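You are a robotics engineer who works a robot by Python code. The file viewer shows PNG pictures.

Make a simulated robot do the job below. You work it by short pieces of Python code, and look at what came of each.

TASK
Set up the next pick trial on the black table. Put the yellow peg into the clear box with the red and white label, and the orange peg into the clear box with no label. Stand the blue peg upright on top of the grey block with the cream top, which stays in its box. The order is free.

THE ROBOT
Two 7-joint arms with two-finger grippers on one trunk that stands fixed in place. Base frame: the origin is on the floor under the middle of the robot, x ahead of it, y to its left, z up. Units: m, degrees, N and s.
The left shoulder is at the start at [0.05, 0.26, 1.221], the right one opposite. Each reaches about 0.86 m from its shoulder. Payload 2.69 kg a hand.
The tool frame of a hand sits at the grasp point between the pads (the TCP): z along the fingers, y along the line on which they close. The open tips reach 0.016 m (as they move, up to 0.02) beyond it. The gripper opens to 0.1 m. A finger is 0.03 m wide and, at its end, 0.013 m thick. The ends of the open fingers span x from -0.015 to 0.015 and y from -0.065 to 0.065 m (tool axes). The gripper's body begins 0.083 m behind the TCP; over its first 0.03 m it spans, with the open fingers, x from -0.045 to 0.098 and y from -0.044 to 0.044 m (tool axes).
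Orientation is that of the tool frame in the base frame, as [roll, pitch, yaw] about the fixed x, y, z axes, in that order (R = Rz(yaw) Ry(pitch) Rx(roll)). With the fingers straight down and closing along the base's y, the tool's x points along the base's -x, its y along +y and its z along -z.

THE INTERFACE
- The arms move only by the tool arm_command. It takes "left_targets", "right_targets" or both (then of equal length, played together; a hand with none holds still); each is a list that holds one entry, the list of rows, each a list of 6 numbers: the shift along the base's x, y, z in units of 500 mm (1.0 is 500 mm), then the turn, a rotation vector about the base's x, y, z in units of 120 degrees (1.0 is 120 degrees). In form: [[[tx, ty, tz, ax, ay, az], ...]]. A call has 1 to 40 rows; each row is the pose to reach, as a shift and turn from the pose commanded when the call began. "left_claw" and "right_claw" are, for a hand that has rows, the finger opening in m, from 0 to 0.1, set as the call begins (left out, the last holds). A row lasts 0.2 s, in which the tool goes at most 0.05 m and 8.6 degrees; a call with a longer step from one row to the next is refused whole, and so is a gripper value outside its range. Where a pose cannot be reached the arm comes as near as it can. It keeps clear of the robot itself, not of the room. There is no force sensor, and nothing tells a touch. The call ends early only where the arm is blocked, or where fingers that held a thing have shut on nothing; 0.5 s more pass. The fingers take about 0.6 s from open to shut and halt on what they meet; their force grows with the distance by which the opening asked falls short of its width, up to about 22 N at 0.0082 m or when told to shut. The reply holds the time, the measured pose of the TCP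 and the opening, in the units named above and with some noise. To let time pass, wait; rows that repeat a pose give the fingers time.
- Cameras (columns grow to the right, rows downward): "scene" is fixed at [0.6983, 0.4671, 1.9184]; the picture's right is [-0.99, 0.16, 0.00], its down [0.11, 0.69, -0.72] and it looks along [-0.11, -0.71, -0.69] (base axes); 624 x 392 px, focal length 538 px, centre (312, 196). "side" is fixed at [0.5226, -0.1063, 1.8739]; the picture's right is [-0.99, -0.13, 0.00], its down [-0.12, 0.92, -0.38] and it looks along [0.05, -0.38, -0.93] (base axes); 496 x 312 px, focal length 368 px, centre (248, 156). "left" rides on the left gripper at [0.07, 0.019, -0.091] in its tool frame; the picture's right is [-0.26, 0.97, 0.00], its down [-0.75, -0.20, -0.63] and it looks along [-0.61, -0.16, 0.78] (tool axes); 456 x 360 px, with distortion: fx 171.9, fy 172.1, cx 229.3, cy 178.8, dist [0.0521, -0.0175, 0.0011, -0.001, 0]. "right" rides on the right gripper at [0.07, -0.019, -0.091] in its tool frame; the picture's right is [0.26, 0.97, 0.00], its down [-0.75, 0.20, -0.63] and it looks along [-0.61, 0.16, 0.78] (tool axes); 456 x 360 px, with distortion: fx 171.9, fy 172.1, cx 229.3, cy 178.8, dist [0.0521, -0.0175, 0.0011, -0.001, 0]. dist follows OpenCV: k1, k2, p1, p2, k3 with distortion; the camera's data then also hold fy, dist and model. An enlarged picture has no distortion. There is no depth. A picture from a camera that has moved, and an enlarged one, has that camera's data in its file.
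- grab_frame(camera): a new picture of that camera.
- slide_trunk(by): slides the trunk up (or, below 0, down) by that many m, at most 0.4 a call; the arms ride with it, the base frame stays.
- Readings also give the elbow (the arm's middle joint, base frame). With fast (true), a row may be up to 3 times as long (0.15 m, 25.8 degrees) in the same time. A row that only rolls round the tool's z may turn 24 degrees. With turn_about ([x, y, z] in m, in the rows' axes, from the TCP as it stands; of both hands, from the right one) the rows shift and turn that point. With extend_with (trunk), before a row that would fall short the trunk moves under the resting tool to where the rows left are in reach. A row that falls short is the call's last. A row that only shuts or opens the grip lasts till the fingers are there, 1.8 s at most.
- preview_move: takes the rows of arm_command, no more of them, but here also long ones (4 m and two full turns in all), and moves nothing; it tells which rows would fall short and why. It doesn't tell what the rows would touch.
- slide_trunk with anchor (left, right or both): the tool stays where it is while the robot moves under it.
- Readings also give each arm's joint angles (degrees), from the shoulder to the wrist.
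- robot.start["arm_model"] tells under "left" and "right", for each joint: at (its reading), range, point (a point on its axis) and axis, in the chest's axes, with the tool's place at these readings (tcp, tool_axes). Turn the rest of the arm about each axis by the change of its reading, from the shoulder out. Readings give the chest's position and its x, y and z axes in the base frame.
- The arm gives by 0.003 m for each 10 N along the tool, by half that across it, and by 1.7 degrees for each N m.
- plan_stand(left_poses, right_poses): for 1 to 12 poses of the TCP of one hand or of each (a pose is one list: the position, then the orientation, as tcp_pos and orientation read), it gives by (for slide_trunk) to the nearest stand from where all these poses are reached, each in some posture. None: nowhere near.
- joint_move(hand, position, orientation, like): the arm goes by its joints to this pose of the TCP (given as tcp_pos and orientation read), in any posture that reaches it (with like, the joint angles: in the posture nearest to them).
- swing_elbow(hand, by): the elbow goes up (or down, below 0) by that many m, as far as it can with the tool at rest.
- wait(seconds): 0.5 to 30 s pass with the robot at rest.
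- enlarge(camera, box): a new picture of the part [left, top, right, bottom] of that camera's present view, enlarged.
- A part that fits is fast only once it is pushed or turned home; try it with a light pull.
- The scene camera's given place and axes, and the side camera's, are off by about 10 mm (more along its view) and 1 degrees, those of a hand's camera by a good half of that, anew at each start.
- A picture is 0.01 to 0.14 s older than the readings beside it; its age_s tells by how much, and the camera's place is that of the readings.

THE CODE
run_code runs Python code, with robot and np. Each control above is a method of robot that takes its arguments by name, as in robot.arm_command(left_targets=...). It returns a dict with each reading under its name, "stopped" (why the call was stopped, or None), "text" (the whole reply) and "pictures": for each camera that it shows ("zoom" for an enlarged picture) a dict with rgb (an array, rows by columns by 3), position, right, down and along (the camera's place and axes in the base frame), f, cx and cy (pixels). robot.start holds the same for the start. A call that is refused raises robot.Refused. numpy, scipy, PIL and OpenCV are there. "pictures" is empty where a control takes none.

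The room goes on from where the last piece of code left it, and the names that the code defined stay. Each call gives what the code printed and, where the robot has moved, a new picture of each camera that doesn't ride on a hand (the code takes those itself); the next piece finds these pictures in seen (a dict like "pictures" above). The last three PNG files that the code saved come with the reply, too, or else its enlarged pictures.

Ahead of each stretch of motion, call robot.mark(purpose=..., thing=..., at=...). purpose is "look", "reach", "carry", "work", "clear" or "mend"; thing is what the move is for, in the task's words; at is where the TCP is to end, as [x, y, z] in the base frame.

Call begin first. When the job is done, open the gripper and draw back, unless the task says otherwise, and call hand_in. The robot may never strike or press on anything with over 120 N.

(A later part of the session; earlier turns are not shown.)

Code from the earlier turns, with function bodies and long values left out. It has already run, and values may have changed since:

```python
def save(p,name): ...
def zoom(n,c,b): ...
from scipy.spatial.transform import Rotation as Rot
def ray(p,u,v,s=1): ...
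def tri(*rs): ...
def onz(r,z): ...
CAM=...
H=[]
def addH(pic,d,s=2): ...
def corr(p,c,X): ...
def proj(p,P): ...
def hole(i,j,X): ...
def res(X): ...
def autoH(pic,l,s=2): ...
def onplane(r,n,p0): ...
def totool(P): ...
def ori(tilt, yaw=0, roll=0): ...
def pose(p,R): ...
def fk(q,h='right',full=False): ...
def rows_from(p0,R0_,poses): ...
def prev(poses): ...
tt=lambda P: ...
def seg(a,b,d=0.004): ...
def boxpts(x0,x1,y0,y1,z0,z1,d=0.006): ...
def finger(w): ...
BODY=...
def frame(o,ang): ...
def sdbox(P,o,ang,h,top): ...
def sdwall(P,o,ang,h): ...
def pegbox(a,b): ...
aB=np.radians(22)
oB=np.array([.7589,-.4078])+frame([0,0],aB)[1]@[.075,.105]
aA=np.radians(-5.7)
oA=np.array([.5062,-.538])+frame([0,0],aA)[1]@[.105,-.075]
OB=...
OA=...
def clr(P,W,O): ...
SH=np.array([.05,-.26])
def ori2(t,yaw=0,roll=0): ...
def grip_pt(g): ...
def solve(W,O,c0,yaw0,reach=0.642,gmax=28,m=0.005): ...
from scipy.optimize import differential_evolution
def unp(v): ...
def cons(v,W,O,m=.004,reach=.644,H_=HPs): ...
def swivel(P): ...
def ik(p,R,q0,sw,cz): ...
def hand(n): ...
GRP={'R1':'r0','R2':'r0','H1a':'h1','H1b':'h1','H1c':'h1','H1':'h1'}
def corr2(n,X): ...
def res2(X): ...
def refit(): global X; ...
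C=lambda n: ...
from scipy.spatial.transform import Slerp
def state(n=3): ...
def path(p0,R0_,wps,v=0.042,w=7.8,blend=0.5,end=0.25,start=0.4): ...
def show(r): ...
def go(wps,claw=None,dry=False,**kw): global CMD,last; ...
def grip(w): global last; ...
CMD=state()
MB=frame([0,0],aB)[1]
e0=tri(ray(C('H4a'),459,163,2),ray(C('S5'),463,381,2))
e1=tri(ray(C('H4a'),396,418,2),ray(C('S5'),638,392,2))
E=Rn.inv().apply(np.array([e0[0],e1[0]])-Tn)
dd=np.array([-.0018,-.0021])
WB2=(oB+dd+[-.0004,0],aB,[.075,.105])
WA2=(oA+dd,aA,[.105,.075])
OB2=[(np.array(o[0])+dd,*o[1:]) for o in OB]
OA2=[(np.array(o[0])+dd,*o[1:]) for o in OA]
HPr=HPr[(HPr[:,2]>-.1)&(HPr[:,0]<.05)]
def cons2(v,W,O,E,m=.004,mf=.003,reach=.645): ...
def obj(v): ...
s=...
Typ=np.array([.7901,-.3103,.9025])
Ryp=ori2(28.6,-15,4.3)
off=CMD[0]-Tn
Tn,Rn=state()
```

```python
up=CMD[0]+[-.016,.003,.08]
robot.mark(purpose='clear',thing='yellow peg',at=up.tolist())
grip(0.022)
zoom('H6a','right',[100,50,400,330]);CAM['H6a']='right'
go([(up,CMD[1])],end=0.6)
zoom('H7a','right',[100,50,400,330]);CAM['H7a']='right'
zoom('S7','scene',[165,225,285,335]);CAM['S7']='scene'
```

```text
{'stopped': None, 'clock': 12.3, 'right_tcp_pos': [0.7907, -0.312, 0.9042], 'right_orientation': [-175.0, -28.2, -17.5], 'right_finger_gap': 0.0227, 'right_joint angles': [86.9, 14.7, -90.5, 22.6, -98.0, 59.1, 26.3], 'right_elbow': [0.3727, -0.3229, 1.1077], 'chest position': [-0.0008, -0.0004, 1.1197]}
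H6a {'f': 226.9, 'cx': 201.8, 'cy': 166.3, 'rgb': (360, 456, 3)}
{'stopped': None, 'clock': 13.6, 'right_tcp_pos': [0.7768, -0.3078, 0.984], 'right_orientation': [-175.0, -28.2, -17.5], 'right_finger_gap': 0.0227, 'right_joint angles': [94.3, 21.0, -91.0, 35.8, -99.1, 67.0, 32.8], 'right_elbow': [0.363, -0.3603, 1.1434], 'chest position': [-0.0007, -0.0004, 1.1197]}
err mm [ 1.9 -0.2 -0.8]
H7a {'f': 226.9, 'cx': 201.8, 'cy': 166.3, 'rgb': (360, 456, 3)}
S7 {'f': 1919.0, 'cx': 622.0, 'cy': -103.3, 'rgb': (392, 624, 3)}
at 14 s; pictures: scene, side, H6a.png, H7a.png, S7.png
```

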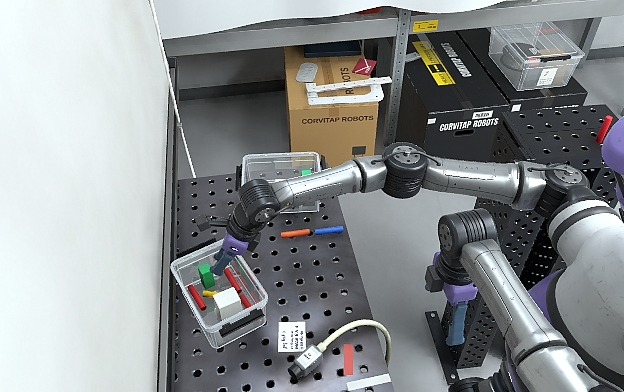

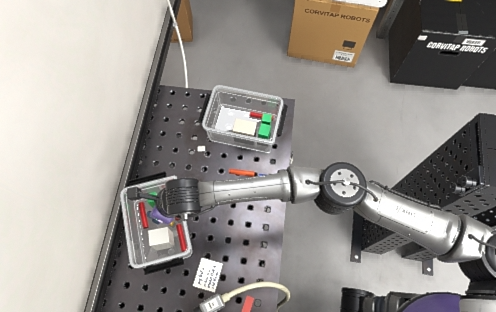

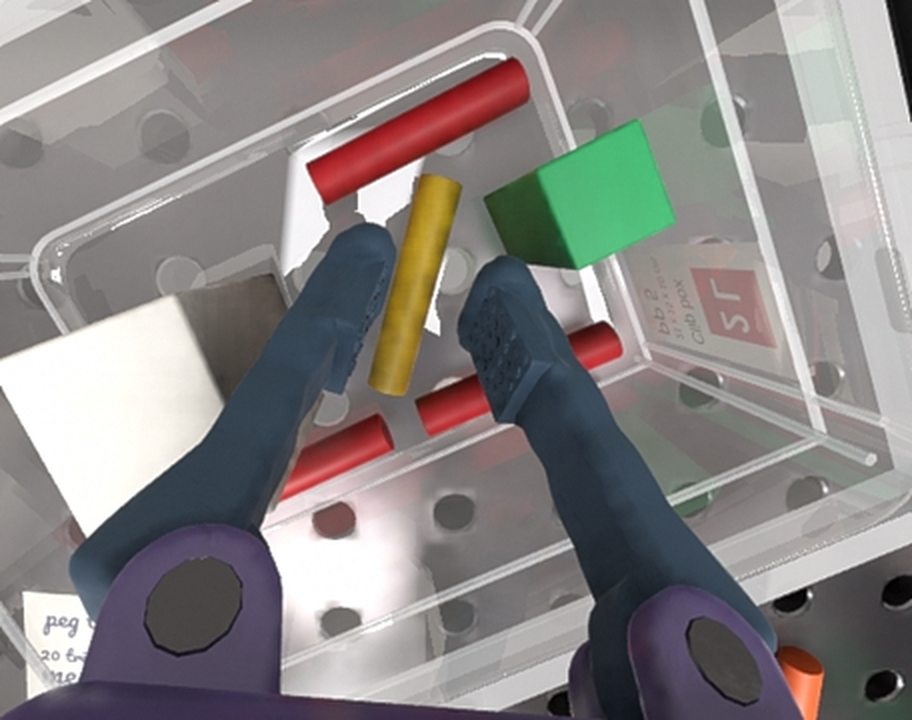

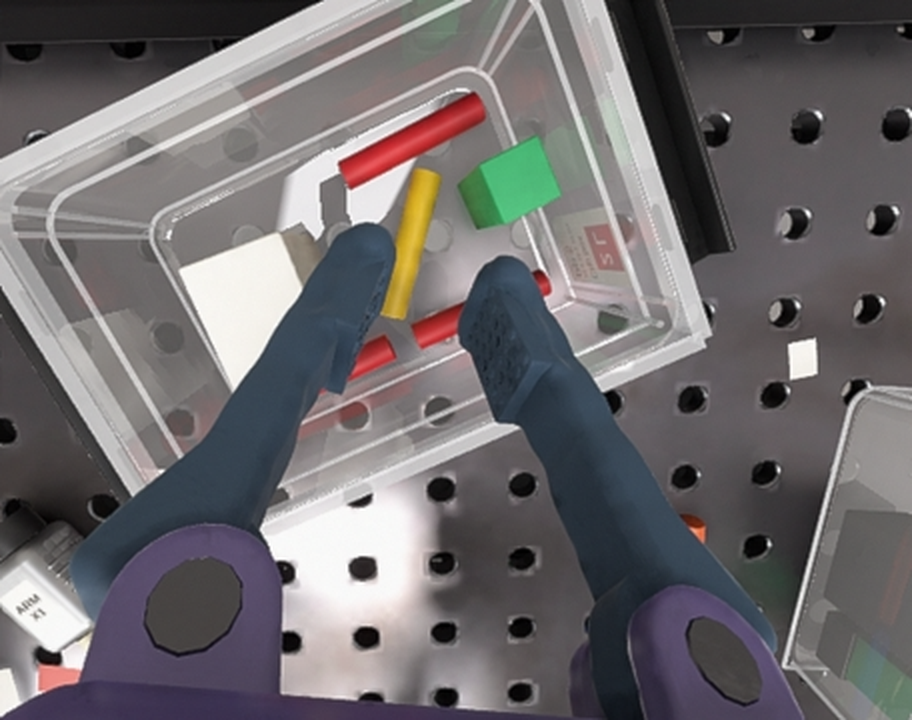

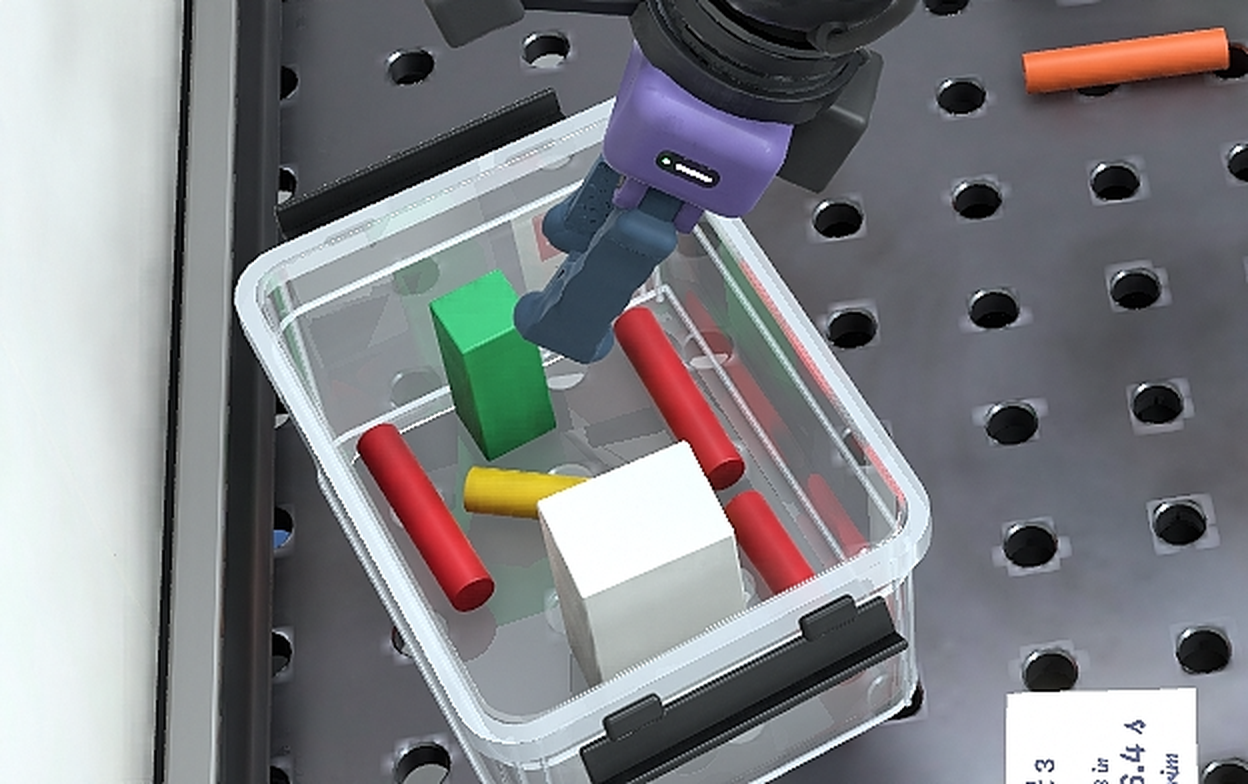

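```python
def dense(ps):
    out=[];a=CMD
    for b in ps:
        for u in(.25,.5,.75,1): out.append((a[0]+(b[0]-a[0])*u,Slerp([0,1],Rot.concatenate([a[1],b[1]]))(u)))
        a=b
    return out
def pegpts(E):
    ax=E[0]-E[1];ax/=np.linalg.norm(ax);n=np.cross(ax,[0,1,0]);n/=np.linalg.norm(n);m=np.cross(ax,n)
    return np.vstack([seg(E[0]+d,E[1]+d,.008) for d in[.0075*(np.cos(t)*n+np.sin(t)*m) for t in np.arange(8)*np.pi/4]])
def check(ps,w,E=None):
    P=np.vstack([BODY,finger(w)]+([pegpts(E)] if E is not None else []))
    c=np.array([np.r_[clr(T+R.apply(P),WB2,OB2).min(),clr(T+R.apply(P),WA2,OA2),(T+R.apply(P))[:,2].min()-.8487] for T,R in dense(ps)])
    print('clear B | A wall,block,g1,g2,red,h-,h+ | table',(c.min(0)*1000).round(1))
To=np.array([.5838,-.4745,.8718]);Ro=ori2(18.5)
wps=[([.66,-.42,.98],ori2(22,-5,1)),(To+[.003,0,.06],Ro),(To,Ro)]
ps=go(wps,dry=True,end=0.2);check(ps,.045)
for p,_ in ps:print(p)
```

```text
12 every row is in reach
clear B | A wall,block,g1,g2,red,h-,h+ | table [  9.4  24.2  50.4 101.1  57.4 150.8  52.3 121.5  -0.7]
[ 0.7587 -0.3234  0.9841]
[ 0.7332 -0.3484  0.9831]
[ 0.7046 -0.3764  0.9819]
[ 0.6759 -0.4042  0.98  ]
[ 0.648  -0.4285  0.971 ]
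[ 0.624  -0.4468  0.9562]
[ 0.6038 -0.4618  0.9415]
[ 0.5906 -0.4713  0.9235]
[ 0.5861 -0.474   0.9043]
[ 0.5848 -0.4744  0.8889]
[ 0.5841 -0.4745  0.8781]
[ 0.5838 -0.4745  0.8718]
at 14 s; pictures: scene, side
```

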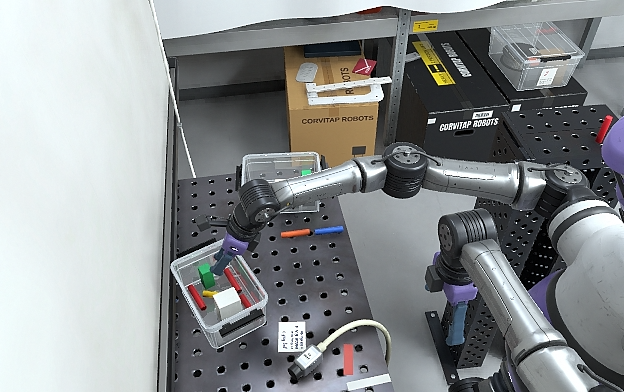

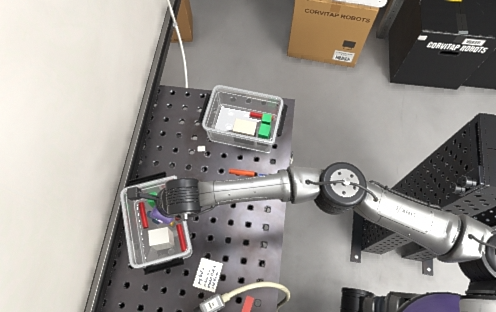

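```python
robot.mark(purpose='reach',thing='orange peg',at=To.tolist())
wps[0]=([.665,-.415,.99],ori2(22,-5,1))
go(wps,claw=0.045,end=0.2)
zoom('H8a','right',[150,60,340,230]);CAM['H8a']='right';GRP['H8a']='h8'
zoom('S8','scene',[260,195,340,250]);CAM['S8']='scene'
```

```text
{'stopped': None, 'clock': 16.7, 'right_tcp_pos': [0.5837, -0.4741, 0.8722], 'right_orientation': [-180.0, -18.6, 0.2], 'right_finger_gap': 0.0457, 'right_joint angles': [86.8, 64.5, -94.9, 81.6, -96.0, 64.4, 18.6], 'right_elbow': [0.2112, -0.5463, 1.1125], 'chest position': [-0.0008, -0.0003, 1.12]}
err mm [-0.1  0.4  0.4]
H8a {'f': 369.3, 'cx': 195.1, 'cy': 250.4, 'rgb': (360, 456, 3)}
S8 {'f': 3838.1, 'cx': 397.5, 'cy': 7.1, 'rgb': (392, 624, 3)}
at 17 s; pictures: scene, side, H8a.png, S8.png
```

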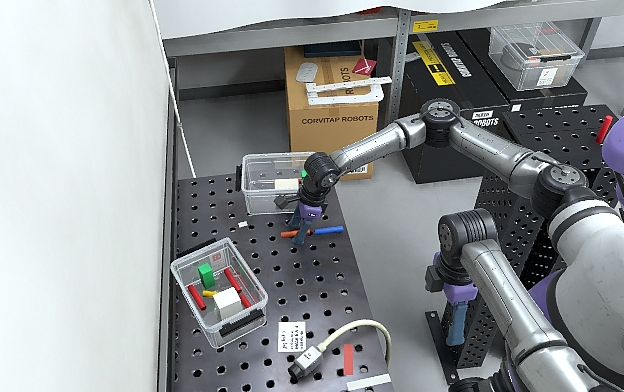

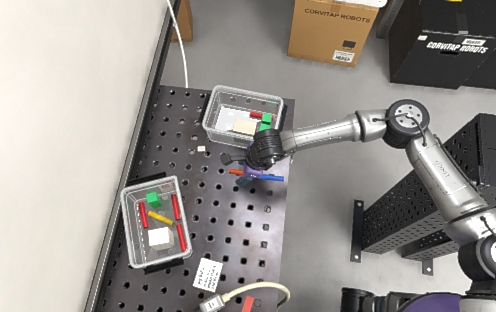

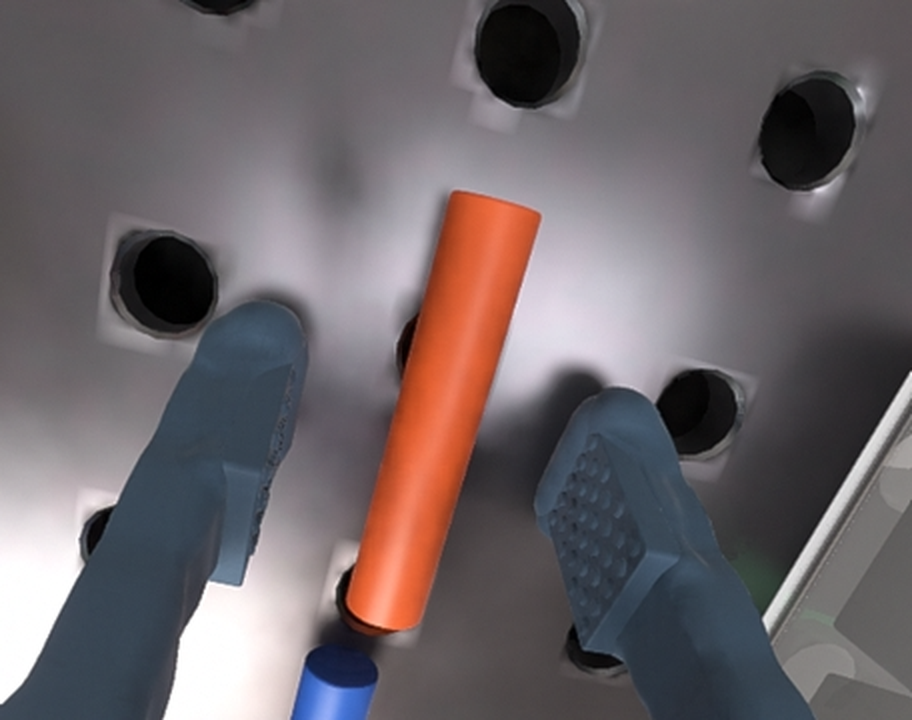

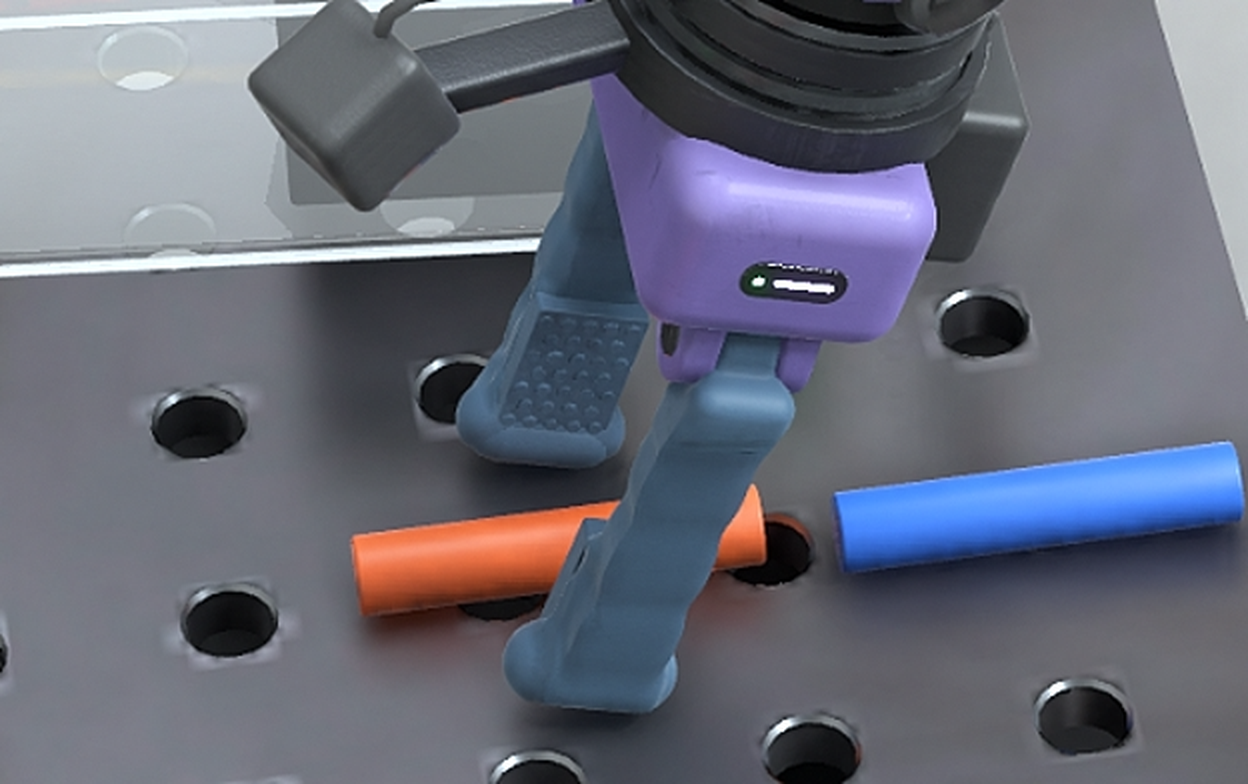

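```python
grip(0.0)
zoom('H9a','right',[150,60,340,230]);CAM['H9a']='right'
Tn,Rn=state()
Eo=Rn.inv().apply(np.array([[.6259,Tn[1],.8564],[.5506,Tn[1],.8564]])-Tn);print(Eo)
HPr=np.vstack([BODY,finger(.015),finger(.026)]);HPr=HPr[(HPr[:,2]>-.1)]
def obj(v):
    v=np.r_[v[:2],Tn[2]+.005,18.5,v[2:]]
    c,e=cons2(v,WA2,OA2,Eo,0,0,.651);return -c[:-1].min()+1e-5*abs(v[4])+2e-5*abs(v[5])
s=differential_evolution(obj,[(.61,.67),(-.67,-.62),(-70,0),(-15,20)],popsize=8,maxiter=50,seed=2,polish=False,tol=1e-6)
vo=np.r_[s.x[:2],Tn[2]+.005,18.5,s.x[2:]];print(vo,*cons2(vo,WA2,OA2,Eo,0,0,.651))
Top=vo[:3];Rop=ori2(*vo[3:])
wps=[(To+[.002,0,.118],Ro),(Top+[-.008,.012,.115],Rop),(Top+[-.002,0.002,.08],Rop)]
ps=go(wps,dry=True,start=0.2);check(ps,.015,Eo)
ps=go(wps+[(Top,Rop)],dry=True,start=0.2);check(ps,.015,Eo)
```

```text
{'stopped': None, 'clock': 18.3, 'right_tcp_pos': [0.5838, -0.4743, 0.8719], 'right_orientation': [-179.9, -18.1, -0.1], 'right_finger_gap': 0.0149, 'right_joint angles': [86.9, 64.2, -94.9, 81.2, -95.8, 65.0, 18.8], 'right_elbow': [0.2099, -0.5498, 1.1106], 'chest position': [-0.0008, -0.0004, 1.12]}
H9a {'f': 369.3, 'cx': 195.1, 'cy': 250.4, 'rgb': (360, 456, 3)}
[[ 0.0352 -0.      0.0278]
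 [-0.0364  0.0001  0.0044]]
[  0.6385  -0.6485   0.8769  18.5    -39.2159   0.6802] [0.0089 0.0089 0.0324 0.032  0.0232 0.0697 0.0222 0.0119 0.0089 0.0631
 0.0648 0.0363 0.1106 0.0243 0.0089 0.0002] [[ 0.6714 -0.6751  0.8617]
 [ 0.613  -0.6275  0.8612]]
12 every row is in reach
clear B | A wall,block,g1,g2,red,h-,h+ | table [114.   19.4  11.9  64.   57.   75.3  52.8  26.5   3.6]
14 every row is in reach
clear B | A wall,block,g1,g2,red,h-,h+ | table [114.   12.    6.6  32.4  32.   26.4  52.8  22.2   3.6]
at 18 s; pictures: scene, side, H9a.png
```

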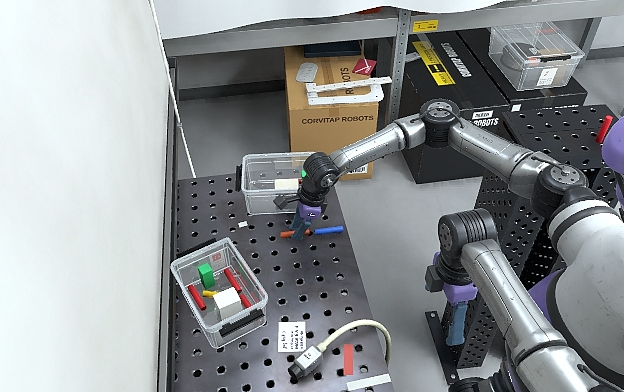

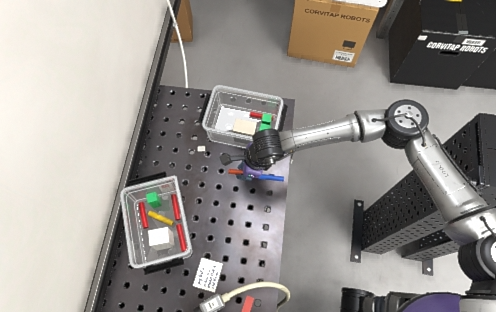

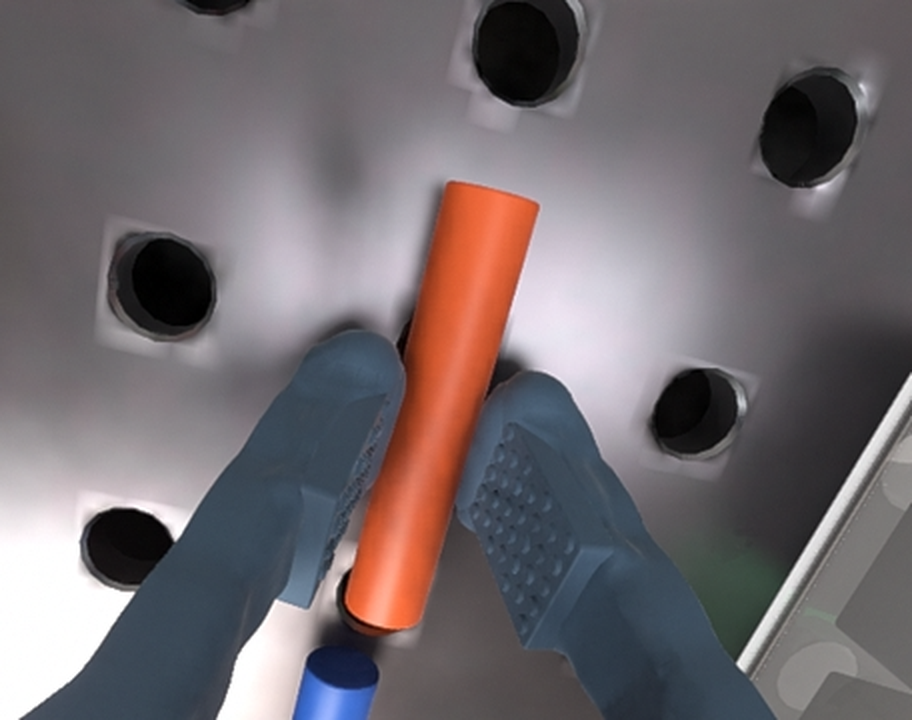

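```python
robot.mark(purpose='carry',thing='orange peg',at=Top.tolist())
go(wps,start=0.2)
hand('H10');GRP['H10']='h10'
zoom('H10a','right',[100,50,400,330]);CAM['H10a']='right';GRP['H10a']='h10'
zoom('S10','scene',[230,135,334,218]);CAM['S10']='scene'
```

```text
{'stopped': None, 'clock': 21.3, 'right_tcp_pos': [0.6366, -0.6477, 0.9567], 'right_orientation': [-179.1, -18.5, -39.5], 'right_finger_gap': 0.0149, 'right_joint angles': [93.5, 47.5, -90.8, 29.3, -96.4, 75.4, 21.8], 'right_elbow': [0.2867, -0.4913, 1.137], 'chest position': [-0.0008, -0.0004, 1.1201]}
err mm [ 0.1 -1.2 -0.2]
H10a {'f': 226.9, 'cx': 201.8, 'cy': 166.3, 'rgb': (360, 456, 3)}
S10 {'f': 2543.3, 'cx': 453.7, 'cy': 288.1, 'rgb': (392, 624, 3)}
at 21 s; pictures: scene, side, H10.png, H10a.png, S10.png
```

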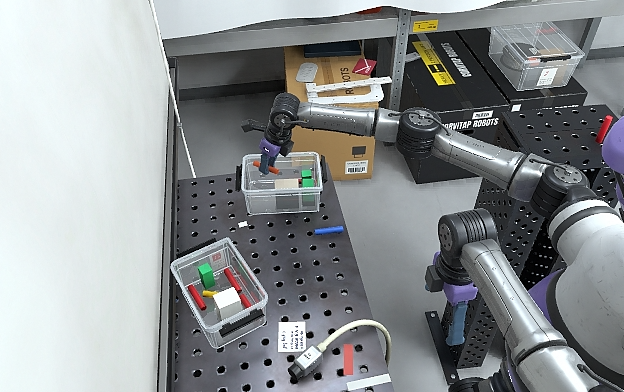

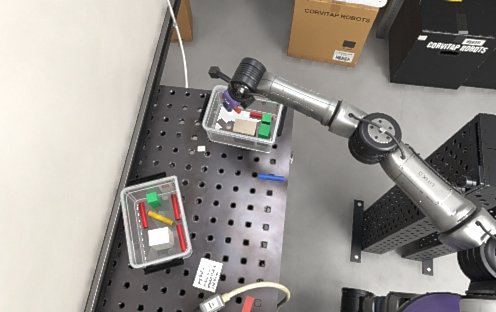

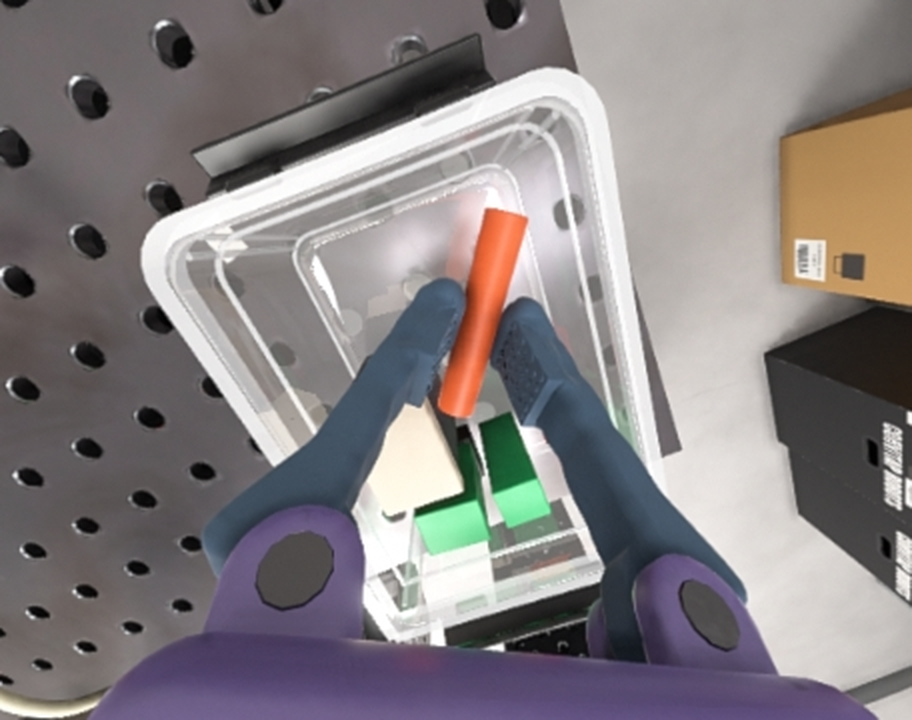

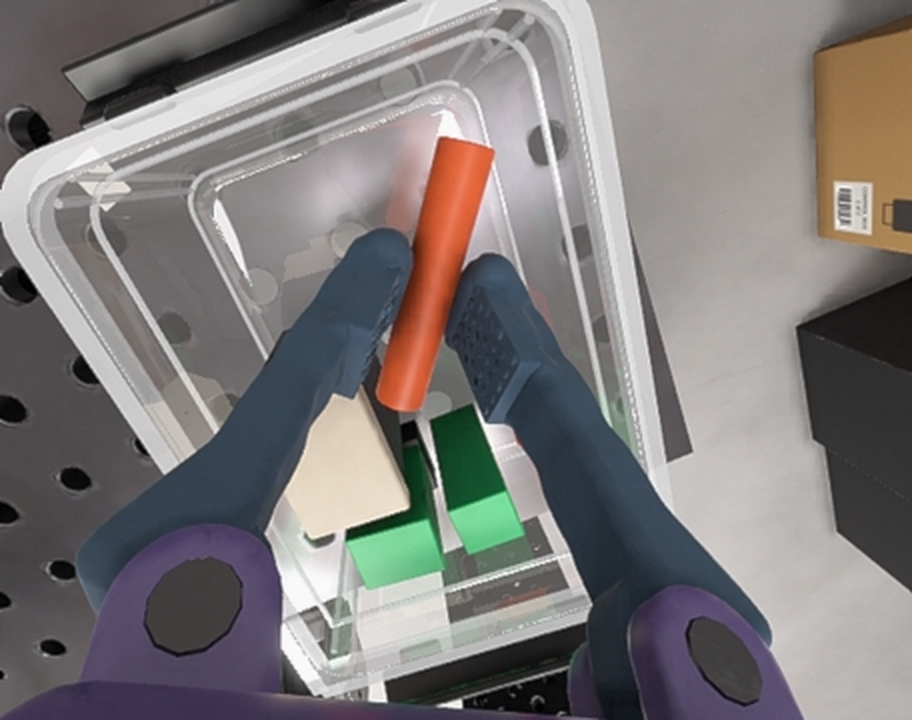

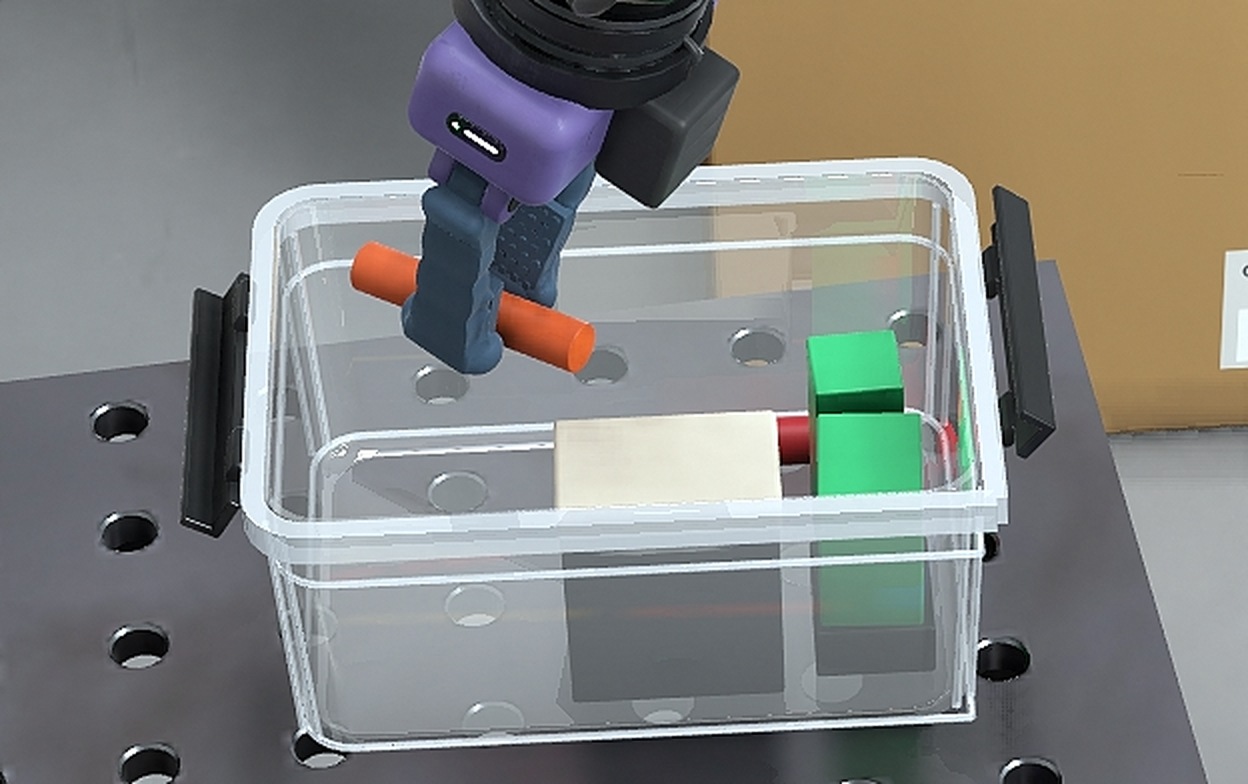

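```python
autoH('H10',[(173,43),(88,97),(87,241),(16,281),(90,356),(22,389),(87,430),(143,421),(27,477),(83,504),(141,487),(202,471),(33,550),(137,568),(132,628),(37,612)])
refit()
Tn,Rn=state();print(Tn)
e0=tri(ray(C('H10a'),466,144,2),ray(C('S10'),363,265,2));e1=tri(ray(C('H10a'),400,402,2),ray(C('S10'),581,347,2));print(e0,e1)
Eo2=Rn.inv().apply(np.array([e0[0],e1[0]])-Tn);print(Eo2)
print('blk far -x',tri(ray(C('H10a'),410,507,2),ray(C('S10'),775,411,2),ray(C('sideA2'),553,353,2)))
print('blk near -x',tri(ray(C('H10a'),310,540,2),ray(C('sideA2'),528,453,2)))
print('blk far +x',tri(ray(C('S10'),554,422,2),ray(C('sideA2'),379,321,2),ray(C('R2'),403,538,2)))
MA=frame([0,0],aA)[1]
print('rim',[((onz(ray(C('H10a'),*a,2),.9475)[:2]-WA2[0])@MA).round(4) for a in [(610,120),(580,120),(660,430),(640,430),(240,70),(250,97),(60,310),(82,300)]])
print('floor',[((onz(ray(C('H10a'),*a,2),.852)[:2]-WA2[0])@MA).round(4) for a in [(330,125),(335,140),(510,235),(225,290),(245,280)]])
vo=np.r_[Top,18.5,-39.2,0.7];print(*cons2(vo,WA2,OA2,Eo2,0,0,.651))
```

```text
skip H10 87 430 [3.1888 0.7946]
skip H10 83 504 [2.2916 1.7464]
[ 0.4997 -0.4243  0.8493 -0.0016  0.05  ] [0.0007 0.0005 0.0025 0.0022 0.    ] 136.50053555164857 201
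[[ 6.09  2.02  4.32 -0.26 -0.07  0.76]
 [ 3.87  0.92 -6.55  0.5  -0.05  0.55]
 [-4.93  2.72 -1.02 -0.11 -0.71  0.17]
 [ 0.12 -2.72 -2.09 -0.13  0.01  0.03]
 [ 0.22 -0.11 -0.16 -0.08  0.08  0.02]
 [ 0.46 -0.22  0.59 -0.01  0.07  0.  ]
 [-0.43  0.54  0.34  0.04  0.03 -0.04]
 [-0.18 -0.22 -0.81  0.02  0.01  0.01]
 [ 0.12 -0.03  0.08 -0.04  0.01 -0.05]]
[ 0.6366 -0.6477  0.9567]
(array([ 0.67  , -0.6747,  0.9437]), array([0.0005, 0.0005])) (array([ 0.6113, -0.6275,  0.9443]), array([0.001, 0.001]))
[[ 0.0366  0.      0.026 ]
 [-0.0347  0.0005  0.0014]]
blk far -x (array([ 0.5591, -0.6078,  0.9285]), array([0.0006, 0.0005, 0.0004]))
blk near -x (array([ 0.5636, -0.5674,  0.9301]), array([0., 0.]))
blk far +x (array([ 0.6221, -0.6124,  0.9305]), array([0.0006, 0.0006, 0.0008]))
rim [array([ 0.066 , -0.0771]), array([ 0.0685, -0.07  ]), array([-0.0297, -0.0765]), array([-0.0272, -0.0703]), array([0.1052, 0.0026]), array([0.0995, 0.0029]), array([0.0703, 0.0727]), array([0.0707, 0.0659])]
floor [array([ 0.0963, -0.0061]), array([ 0.0901, -0.0058]), array([ 0.0237, -0.0677]), array([0.0464, 0.0695]), array([0.0475, 0.0584])]
[0.0089 0.0088 0.0324 0.032  0.0232 0.0696 0.0222 0.0114 0.0096 0.0633
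 0.0654 0.0357 0.1109 0.0238 0.0089 0.0029] [[ 0.6719 -0.6756  0.8639]
 [ 0.6132 -0.6283  0.8645]]
at 21 s; pictures: none, as the robot has not moved
```

```python
H[:]=[h for h in H if h[0]!='H10'];refit()
Top=np.array([.6388,-.6485,.8762])
go([(Top,Rop)],end=0.15)
zoom('H11a','right',[100,50,400,330]);CAM['H11a']='right'
zoom('S11','scene',[230,135,334,218]);CAM['S11']='scene'
Tn,Rn=state();print(Tn,clr(Tn+Rn.apply(HPr),WA2,OA2),Tn+Rn.apply(Eo2))
```

```text
[ 0.4999 -0.4243  0.8487 -0.0014  0.05  ] [0.0009 0.0005 0.0029 0.0023 0.    ] 65.65299806887586 187
[[ 6.07  2.39  4.73 -0.26 -0.08  0.75]
 [ 3.78  1.03 -5.98  0.5  -0.06  0.54]
 [-4.92  2.5  -0.43 -0.1  -0.72  0.14]
 [ 0.05 -2.9  -1.62 -0.12  0.02  0.02]
 [ 0.23 -0.15 -0.16 -0.07  0.08  0.01]
 [ 0.51 -0.22  0.61 -0.02  0.07 -0.02]
 [-0.38  0.53  0.37  0.04  0.03 -0.05]
 [-0.18 -0.21 -0.76  0.01  0.01 -0.  ]
 [ 0.    0.    0.    0.    0.    0.  ]]
{'stopped': None, 'clock': 22.7, 'right_tcp_pos': [0.6378, -0.6487, 0.8751], 'right_orientation': [-179.2, -18.4, -39.5], 'right_finger_gap': 0.0149, 'right_joint angles': [84.5, 45.6, -89.5, 25.7, -94.2, 67.4, 20.8], 'right_elbow': [0.2952, -0.4813, 1.0986], 'chest position': [-0.0007, -0.0005, 1.1201]}
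err mm [-1.  -0.2 -1.1]
H11a {'f': 226.9, 'cx': 201.8, 'cy': 166.3, 'rgb': (360, 456, 3)}
S11 {'f': 2543.3, 'cx': 453.7, 'cy': 288.1, 'rgb': (392, 624, 3)}
[ 0.6378 -0.6487  0.8751] [0.0085 0.0072 0.0309 0.0306 0.0219 0.069  0.0207] [[ 0.6711 -0.6757  0.862 ]
 [ 0.6124 -0.6285  0.8628]]
at 23 s; pictures: scene, side, H11a.png, S11.png
```

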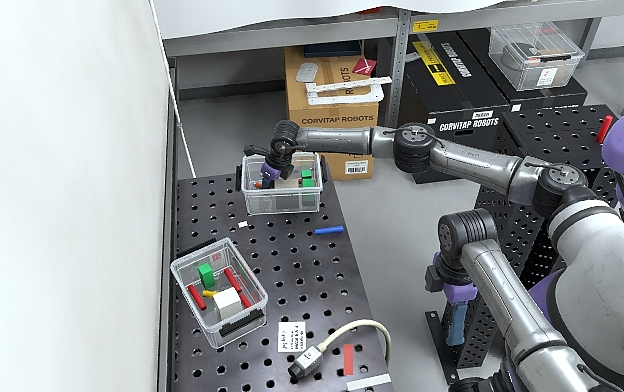

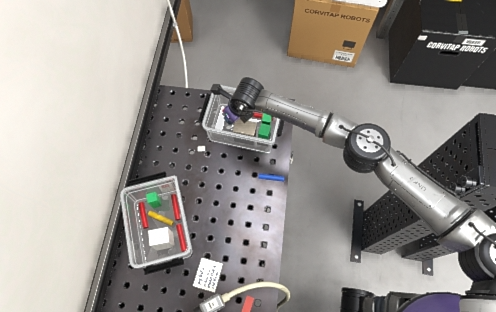

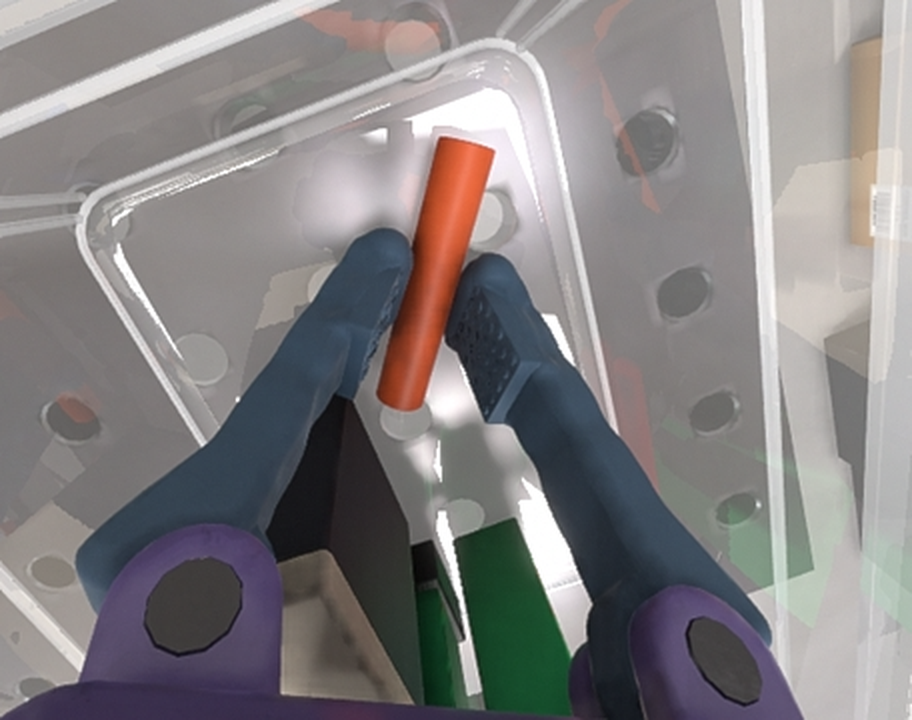

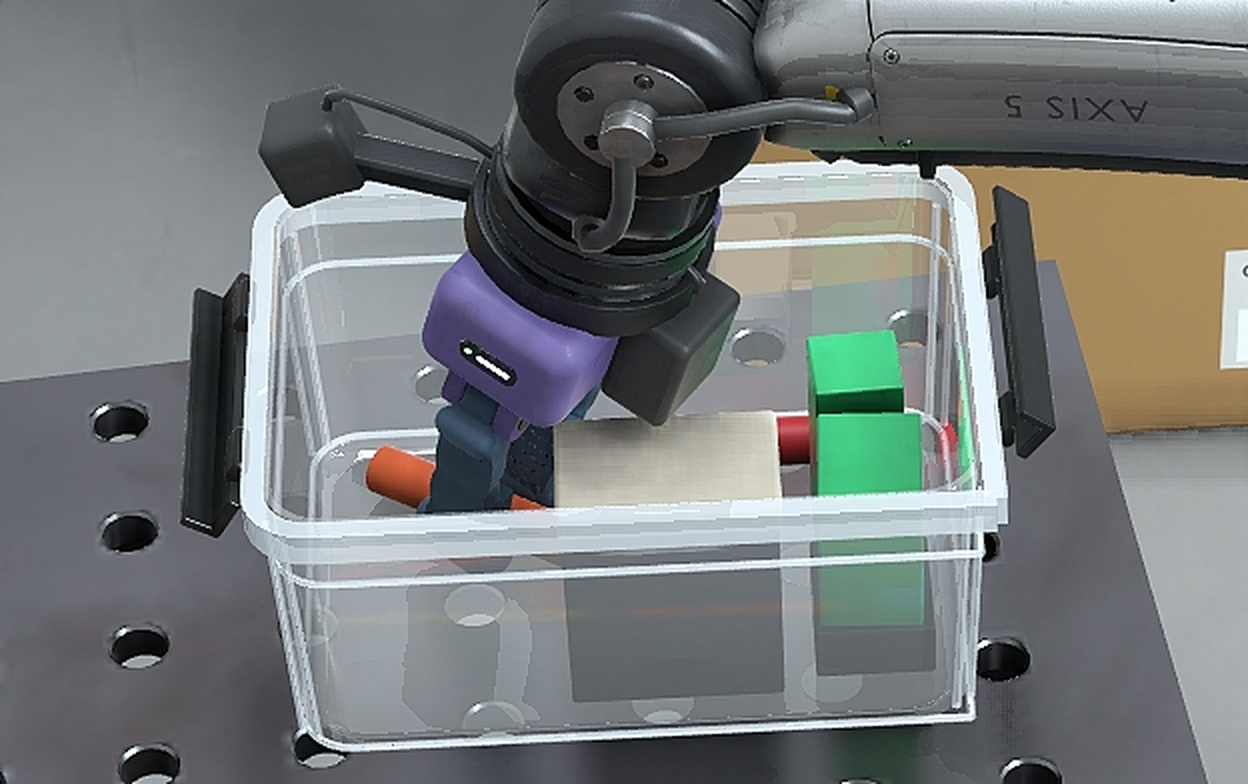

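```python
up=Top+[-.006,.005,.108]
robot.mark(purpose='clear',thing='orange peg',at=up.tolist())
ps=path(*CMD,[(Top+[0,0,.06],Rop),(up,Rop)],end=0.6);check(ps,.026)
grip(0.025)
go([(Top+[0,0,.06],Rop),(up,Rop)],end=0.6)
zoom('H12a','right',[100,50,400,330]);CAM['H12a']='right'
zoom('S12','scene',[230,135,334,218]);CAM['S12']='scene'
```

```text
clear B | A wall,block,g1,g2,red,h-,h+ | table [223.3   9.3  10.4  35.7  35.3  24.6  67.1  26.7   9.3]
{'stopped': None, 'clock': 23.3, 'right_tcp_pos': [0.6393, -0.6492, 0.8767], 'right_orientation': [-179.2, -18.4, -39.5], 'right_finger_gap': 0.0254, 'right_joint angles': [84.5, 45.1, -89.5, 24.8, -94.1, 67.4, 20.3], 'right_elbow': [0.2975, -0.4797, 1.0944], 'chest position': [-0.0008, -0.0004, 1.1201]}
{'stopped': None, 'clock': 24.6, 'right_tcp_pos': [0.6305, -0.6425, 0.9825], 'right_orientation': [-179.1, -18.5, -39.4], 'right_finger_gap': 0.0254, 'right_joint angles': [96.2, 49.5, -90.5, 33.8, -98.0, 78.5, 23.9], 'right_elbow': [0.2779, -0.4965, 1.1433], 'chest position': [-0.0008, -0.0005, 1.1201]}
err mm [-2.3  1.  -1.7]
H12a {'f': 226.9, 'cx': 201.8, 'cy': 166.3, 'rgb': (360, 456, 3)}
S12 {'f': 2543.3, 'cx': 453.7, 'cy': 288.1, 'rgb': (392, 624, 3)}
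at 25 s; pictures: scene, side, H12a.png, S12.png
```

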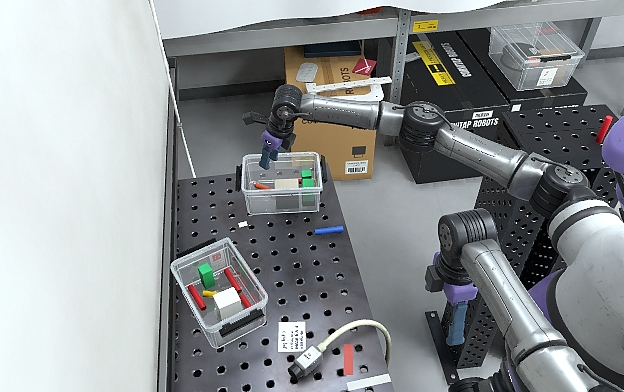

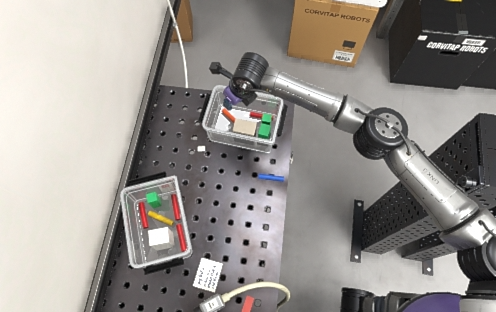

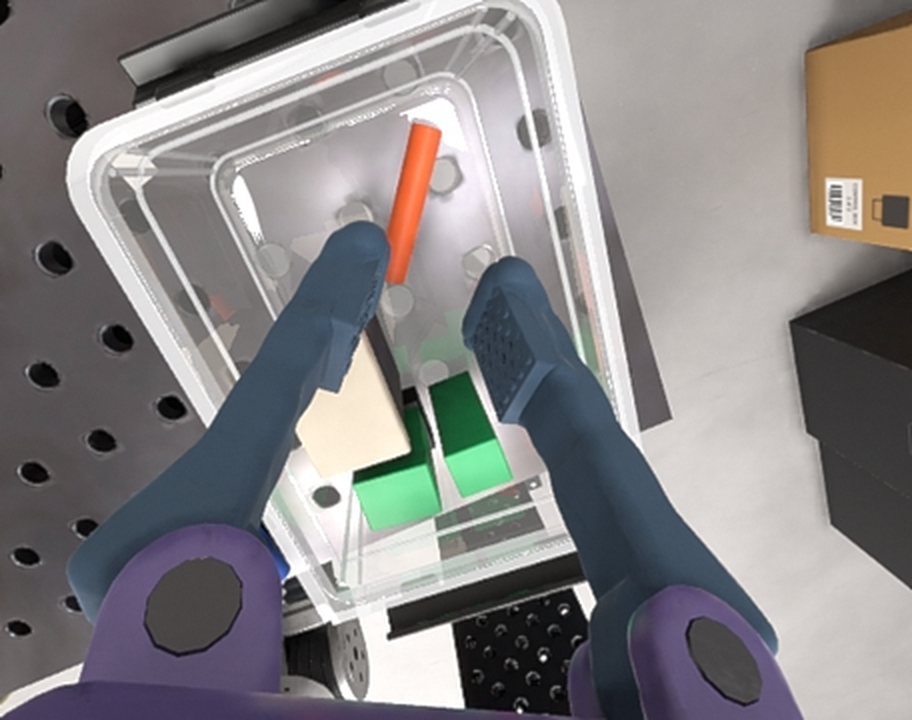

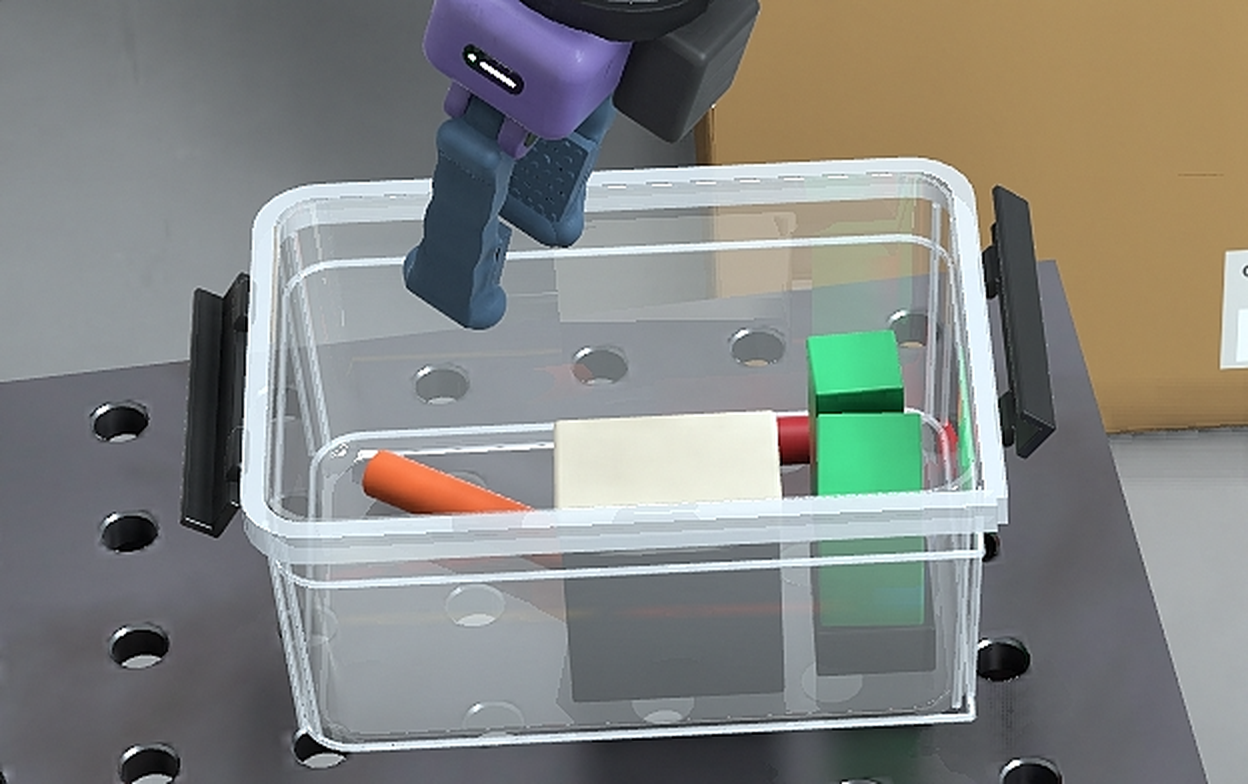

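```python
print('blk far -x',tri(ray(C('H10a'),410,507,2),ray(C('H12a'),411,452,2),ray(C('S10'),775,411,2),ray(C('sideA2'),553,353,2)))
print('blk near -x',tri(ray(C('H10a'),310,540,2),ray(C('H12a'),324,478,2),ray(C('sideA2'),528,453,2)))
print('blk far +x',tri(ray(C('H11a'),329,549,2),ray(C('S10'),554,422,2),ray(C('sideA2'),379,321,2),ray(C('R2'),403,538,2)))
BT=np.array([.5927,-.590,.9295])
def place_pose(E,az,dz=0):
    # E[0] top end, E[1] bottom end, tool frame
    a=E[0]-E[1];a/=np.linalg.norm(a);R=ori2(70,az);w=R.apply(a);k=np.cross(w,[0,0,1])
    R=Rot.from_rotvec(k/max(np.linalg.norm(k),1e-12)*np.arccos(np.clip(w[2],-1,1)))*R
    return BT+[0,0,dz]-R.apply(E[1]),R
for g in(-16,-20):
    Tb=np.array([.5135,-.4692,.8716]);Rb=ori2(g)
    Eb=Rb.inv().apply(np.array([[.5367,-.4692,.8564],[.4617,-.4692,.8564]])-Tb)
    for az in(-25,-35,-45):
        T,R=place_pose(Eb,az)
        print(g,az,T,(clr(T+R.apply(np.vstack([BODY,finger(.015),finger(.06)])),WA2,OA2)*1000).round(1),ik(T,R,np.array([100,60,-100,100,-150,60,90.]),0,1.12)[0].round(0))
        seq=[([.56,-.52,.99],ori2(-5,-12)),(Tb+[0,0,.08],Rb),(Tb,Rb),(Tb+[0.01,0,.04],Rb),([.575,-.52,1.025],R),(T+[0,0,.035],R),(T,R)]
        print('   ',robot.preview_move(right_targets=[[list(map(float,x)) for x in rows_from(*CMD,seq)]])['text'])
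    print(ik(Tb,Rb,np.array([100,60,-100,80,-90,100,20.]),0,1.12))
```

```text
blk far -x (array([ 0.5593, -0.6078,  0.928 ]), array([0.0009, 0.0002, 0.0005, 0.0004]))
blk near -x (array([ 0.5641, -0.5678,  0.9287]), array([0.0011, 0.0012, 0.0003]))
blk far +x (array([ 0.624 , -0.616 ,  0.9254]), array([0.0025, 0.0016, 0.002 , 0.0031]))
-16 -25 [ 0.5789 -0.5836  0.9813] [ 14.9  34.5  47.5  48.3 101.7   2.6 101.2] [  10.   46.   12.  103. -164.   51.   29.]
    right hand would fall short: row 6, 7 (row 6: joint 5 at its end (1 is at the shoulder); short by 0.041 m and 1.0 degrees; another posture of the arm reaches the last pose; with extend_with the robot looks for a place from which the rows are in reach)
-16 -35 [ 0.5802 -0.5813  0.9813] [ 14.7  34.5  44.6  45.6 103.1  20.3  95.1] [ 128.   72. -147.  103. -164.   56.  104.]
    right hand would fall short: row 6, 7 (row 6: joint 3, 5 at its end (1 is at the shoulder); short by 0.03 m and 1.0 degrees; another posture of the arm reaches the last pose; with extend_with the robot looks for a place from which the rows are in reach)
-16 -45 [ 0.582  -0.5793  0.9813] [ 14.7  34.5  42.7  42.7 105.1  26.5  89.4] [ 123.   65. -147.  102. -164.   68.  114.]
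    every row is in reach
(array([ 82.3788,  54.9362, -86.6323,  67.4253, -89.4584, 101.2924,
        12.6844]), np.float64(4.118567256971898e-13))
-20 -25 [ 0.5789 -0.5836  0.9813] [ 14.2  33.7  46.3  47.7 101.2   8.7 100.3] [  33.   82.  -40.  103. -164.   45.   76.]
    every row is in reach
-20 -35 [ 0.5802 -0.5813  0.9813] [ 14.1  33.7  43.5  44.4 102.7  22.5  94.2] [ 128.   73. -147.  103. -164.   55.  103.]
    right hand would fall short: row 7 (row 7: joint 5 at its end (1 is at the shoulder); short by 0.01 m and 0.0 degrees; another posture of the arm reaches the last pose; with extend_with the robot looks for a place from which the rows are in reach)
-20 -45 [ 0.582  -0.5793  0.9813] [ 14.   33.7  41.8  41.7 104.9  31.7  89. ] [  98.   73. -112.  102. -164.   70.   98.]
    every row is in reach
(array([ 82.2368,  52.1074, -86.7314,  62.7039, -89.198 , 104.9331,
        10.9172]), np.float64(2.1731573729081967e-13))
at 25 s; pictures: scene, side
```

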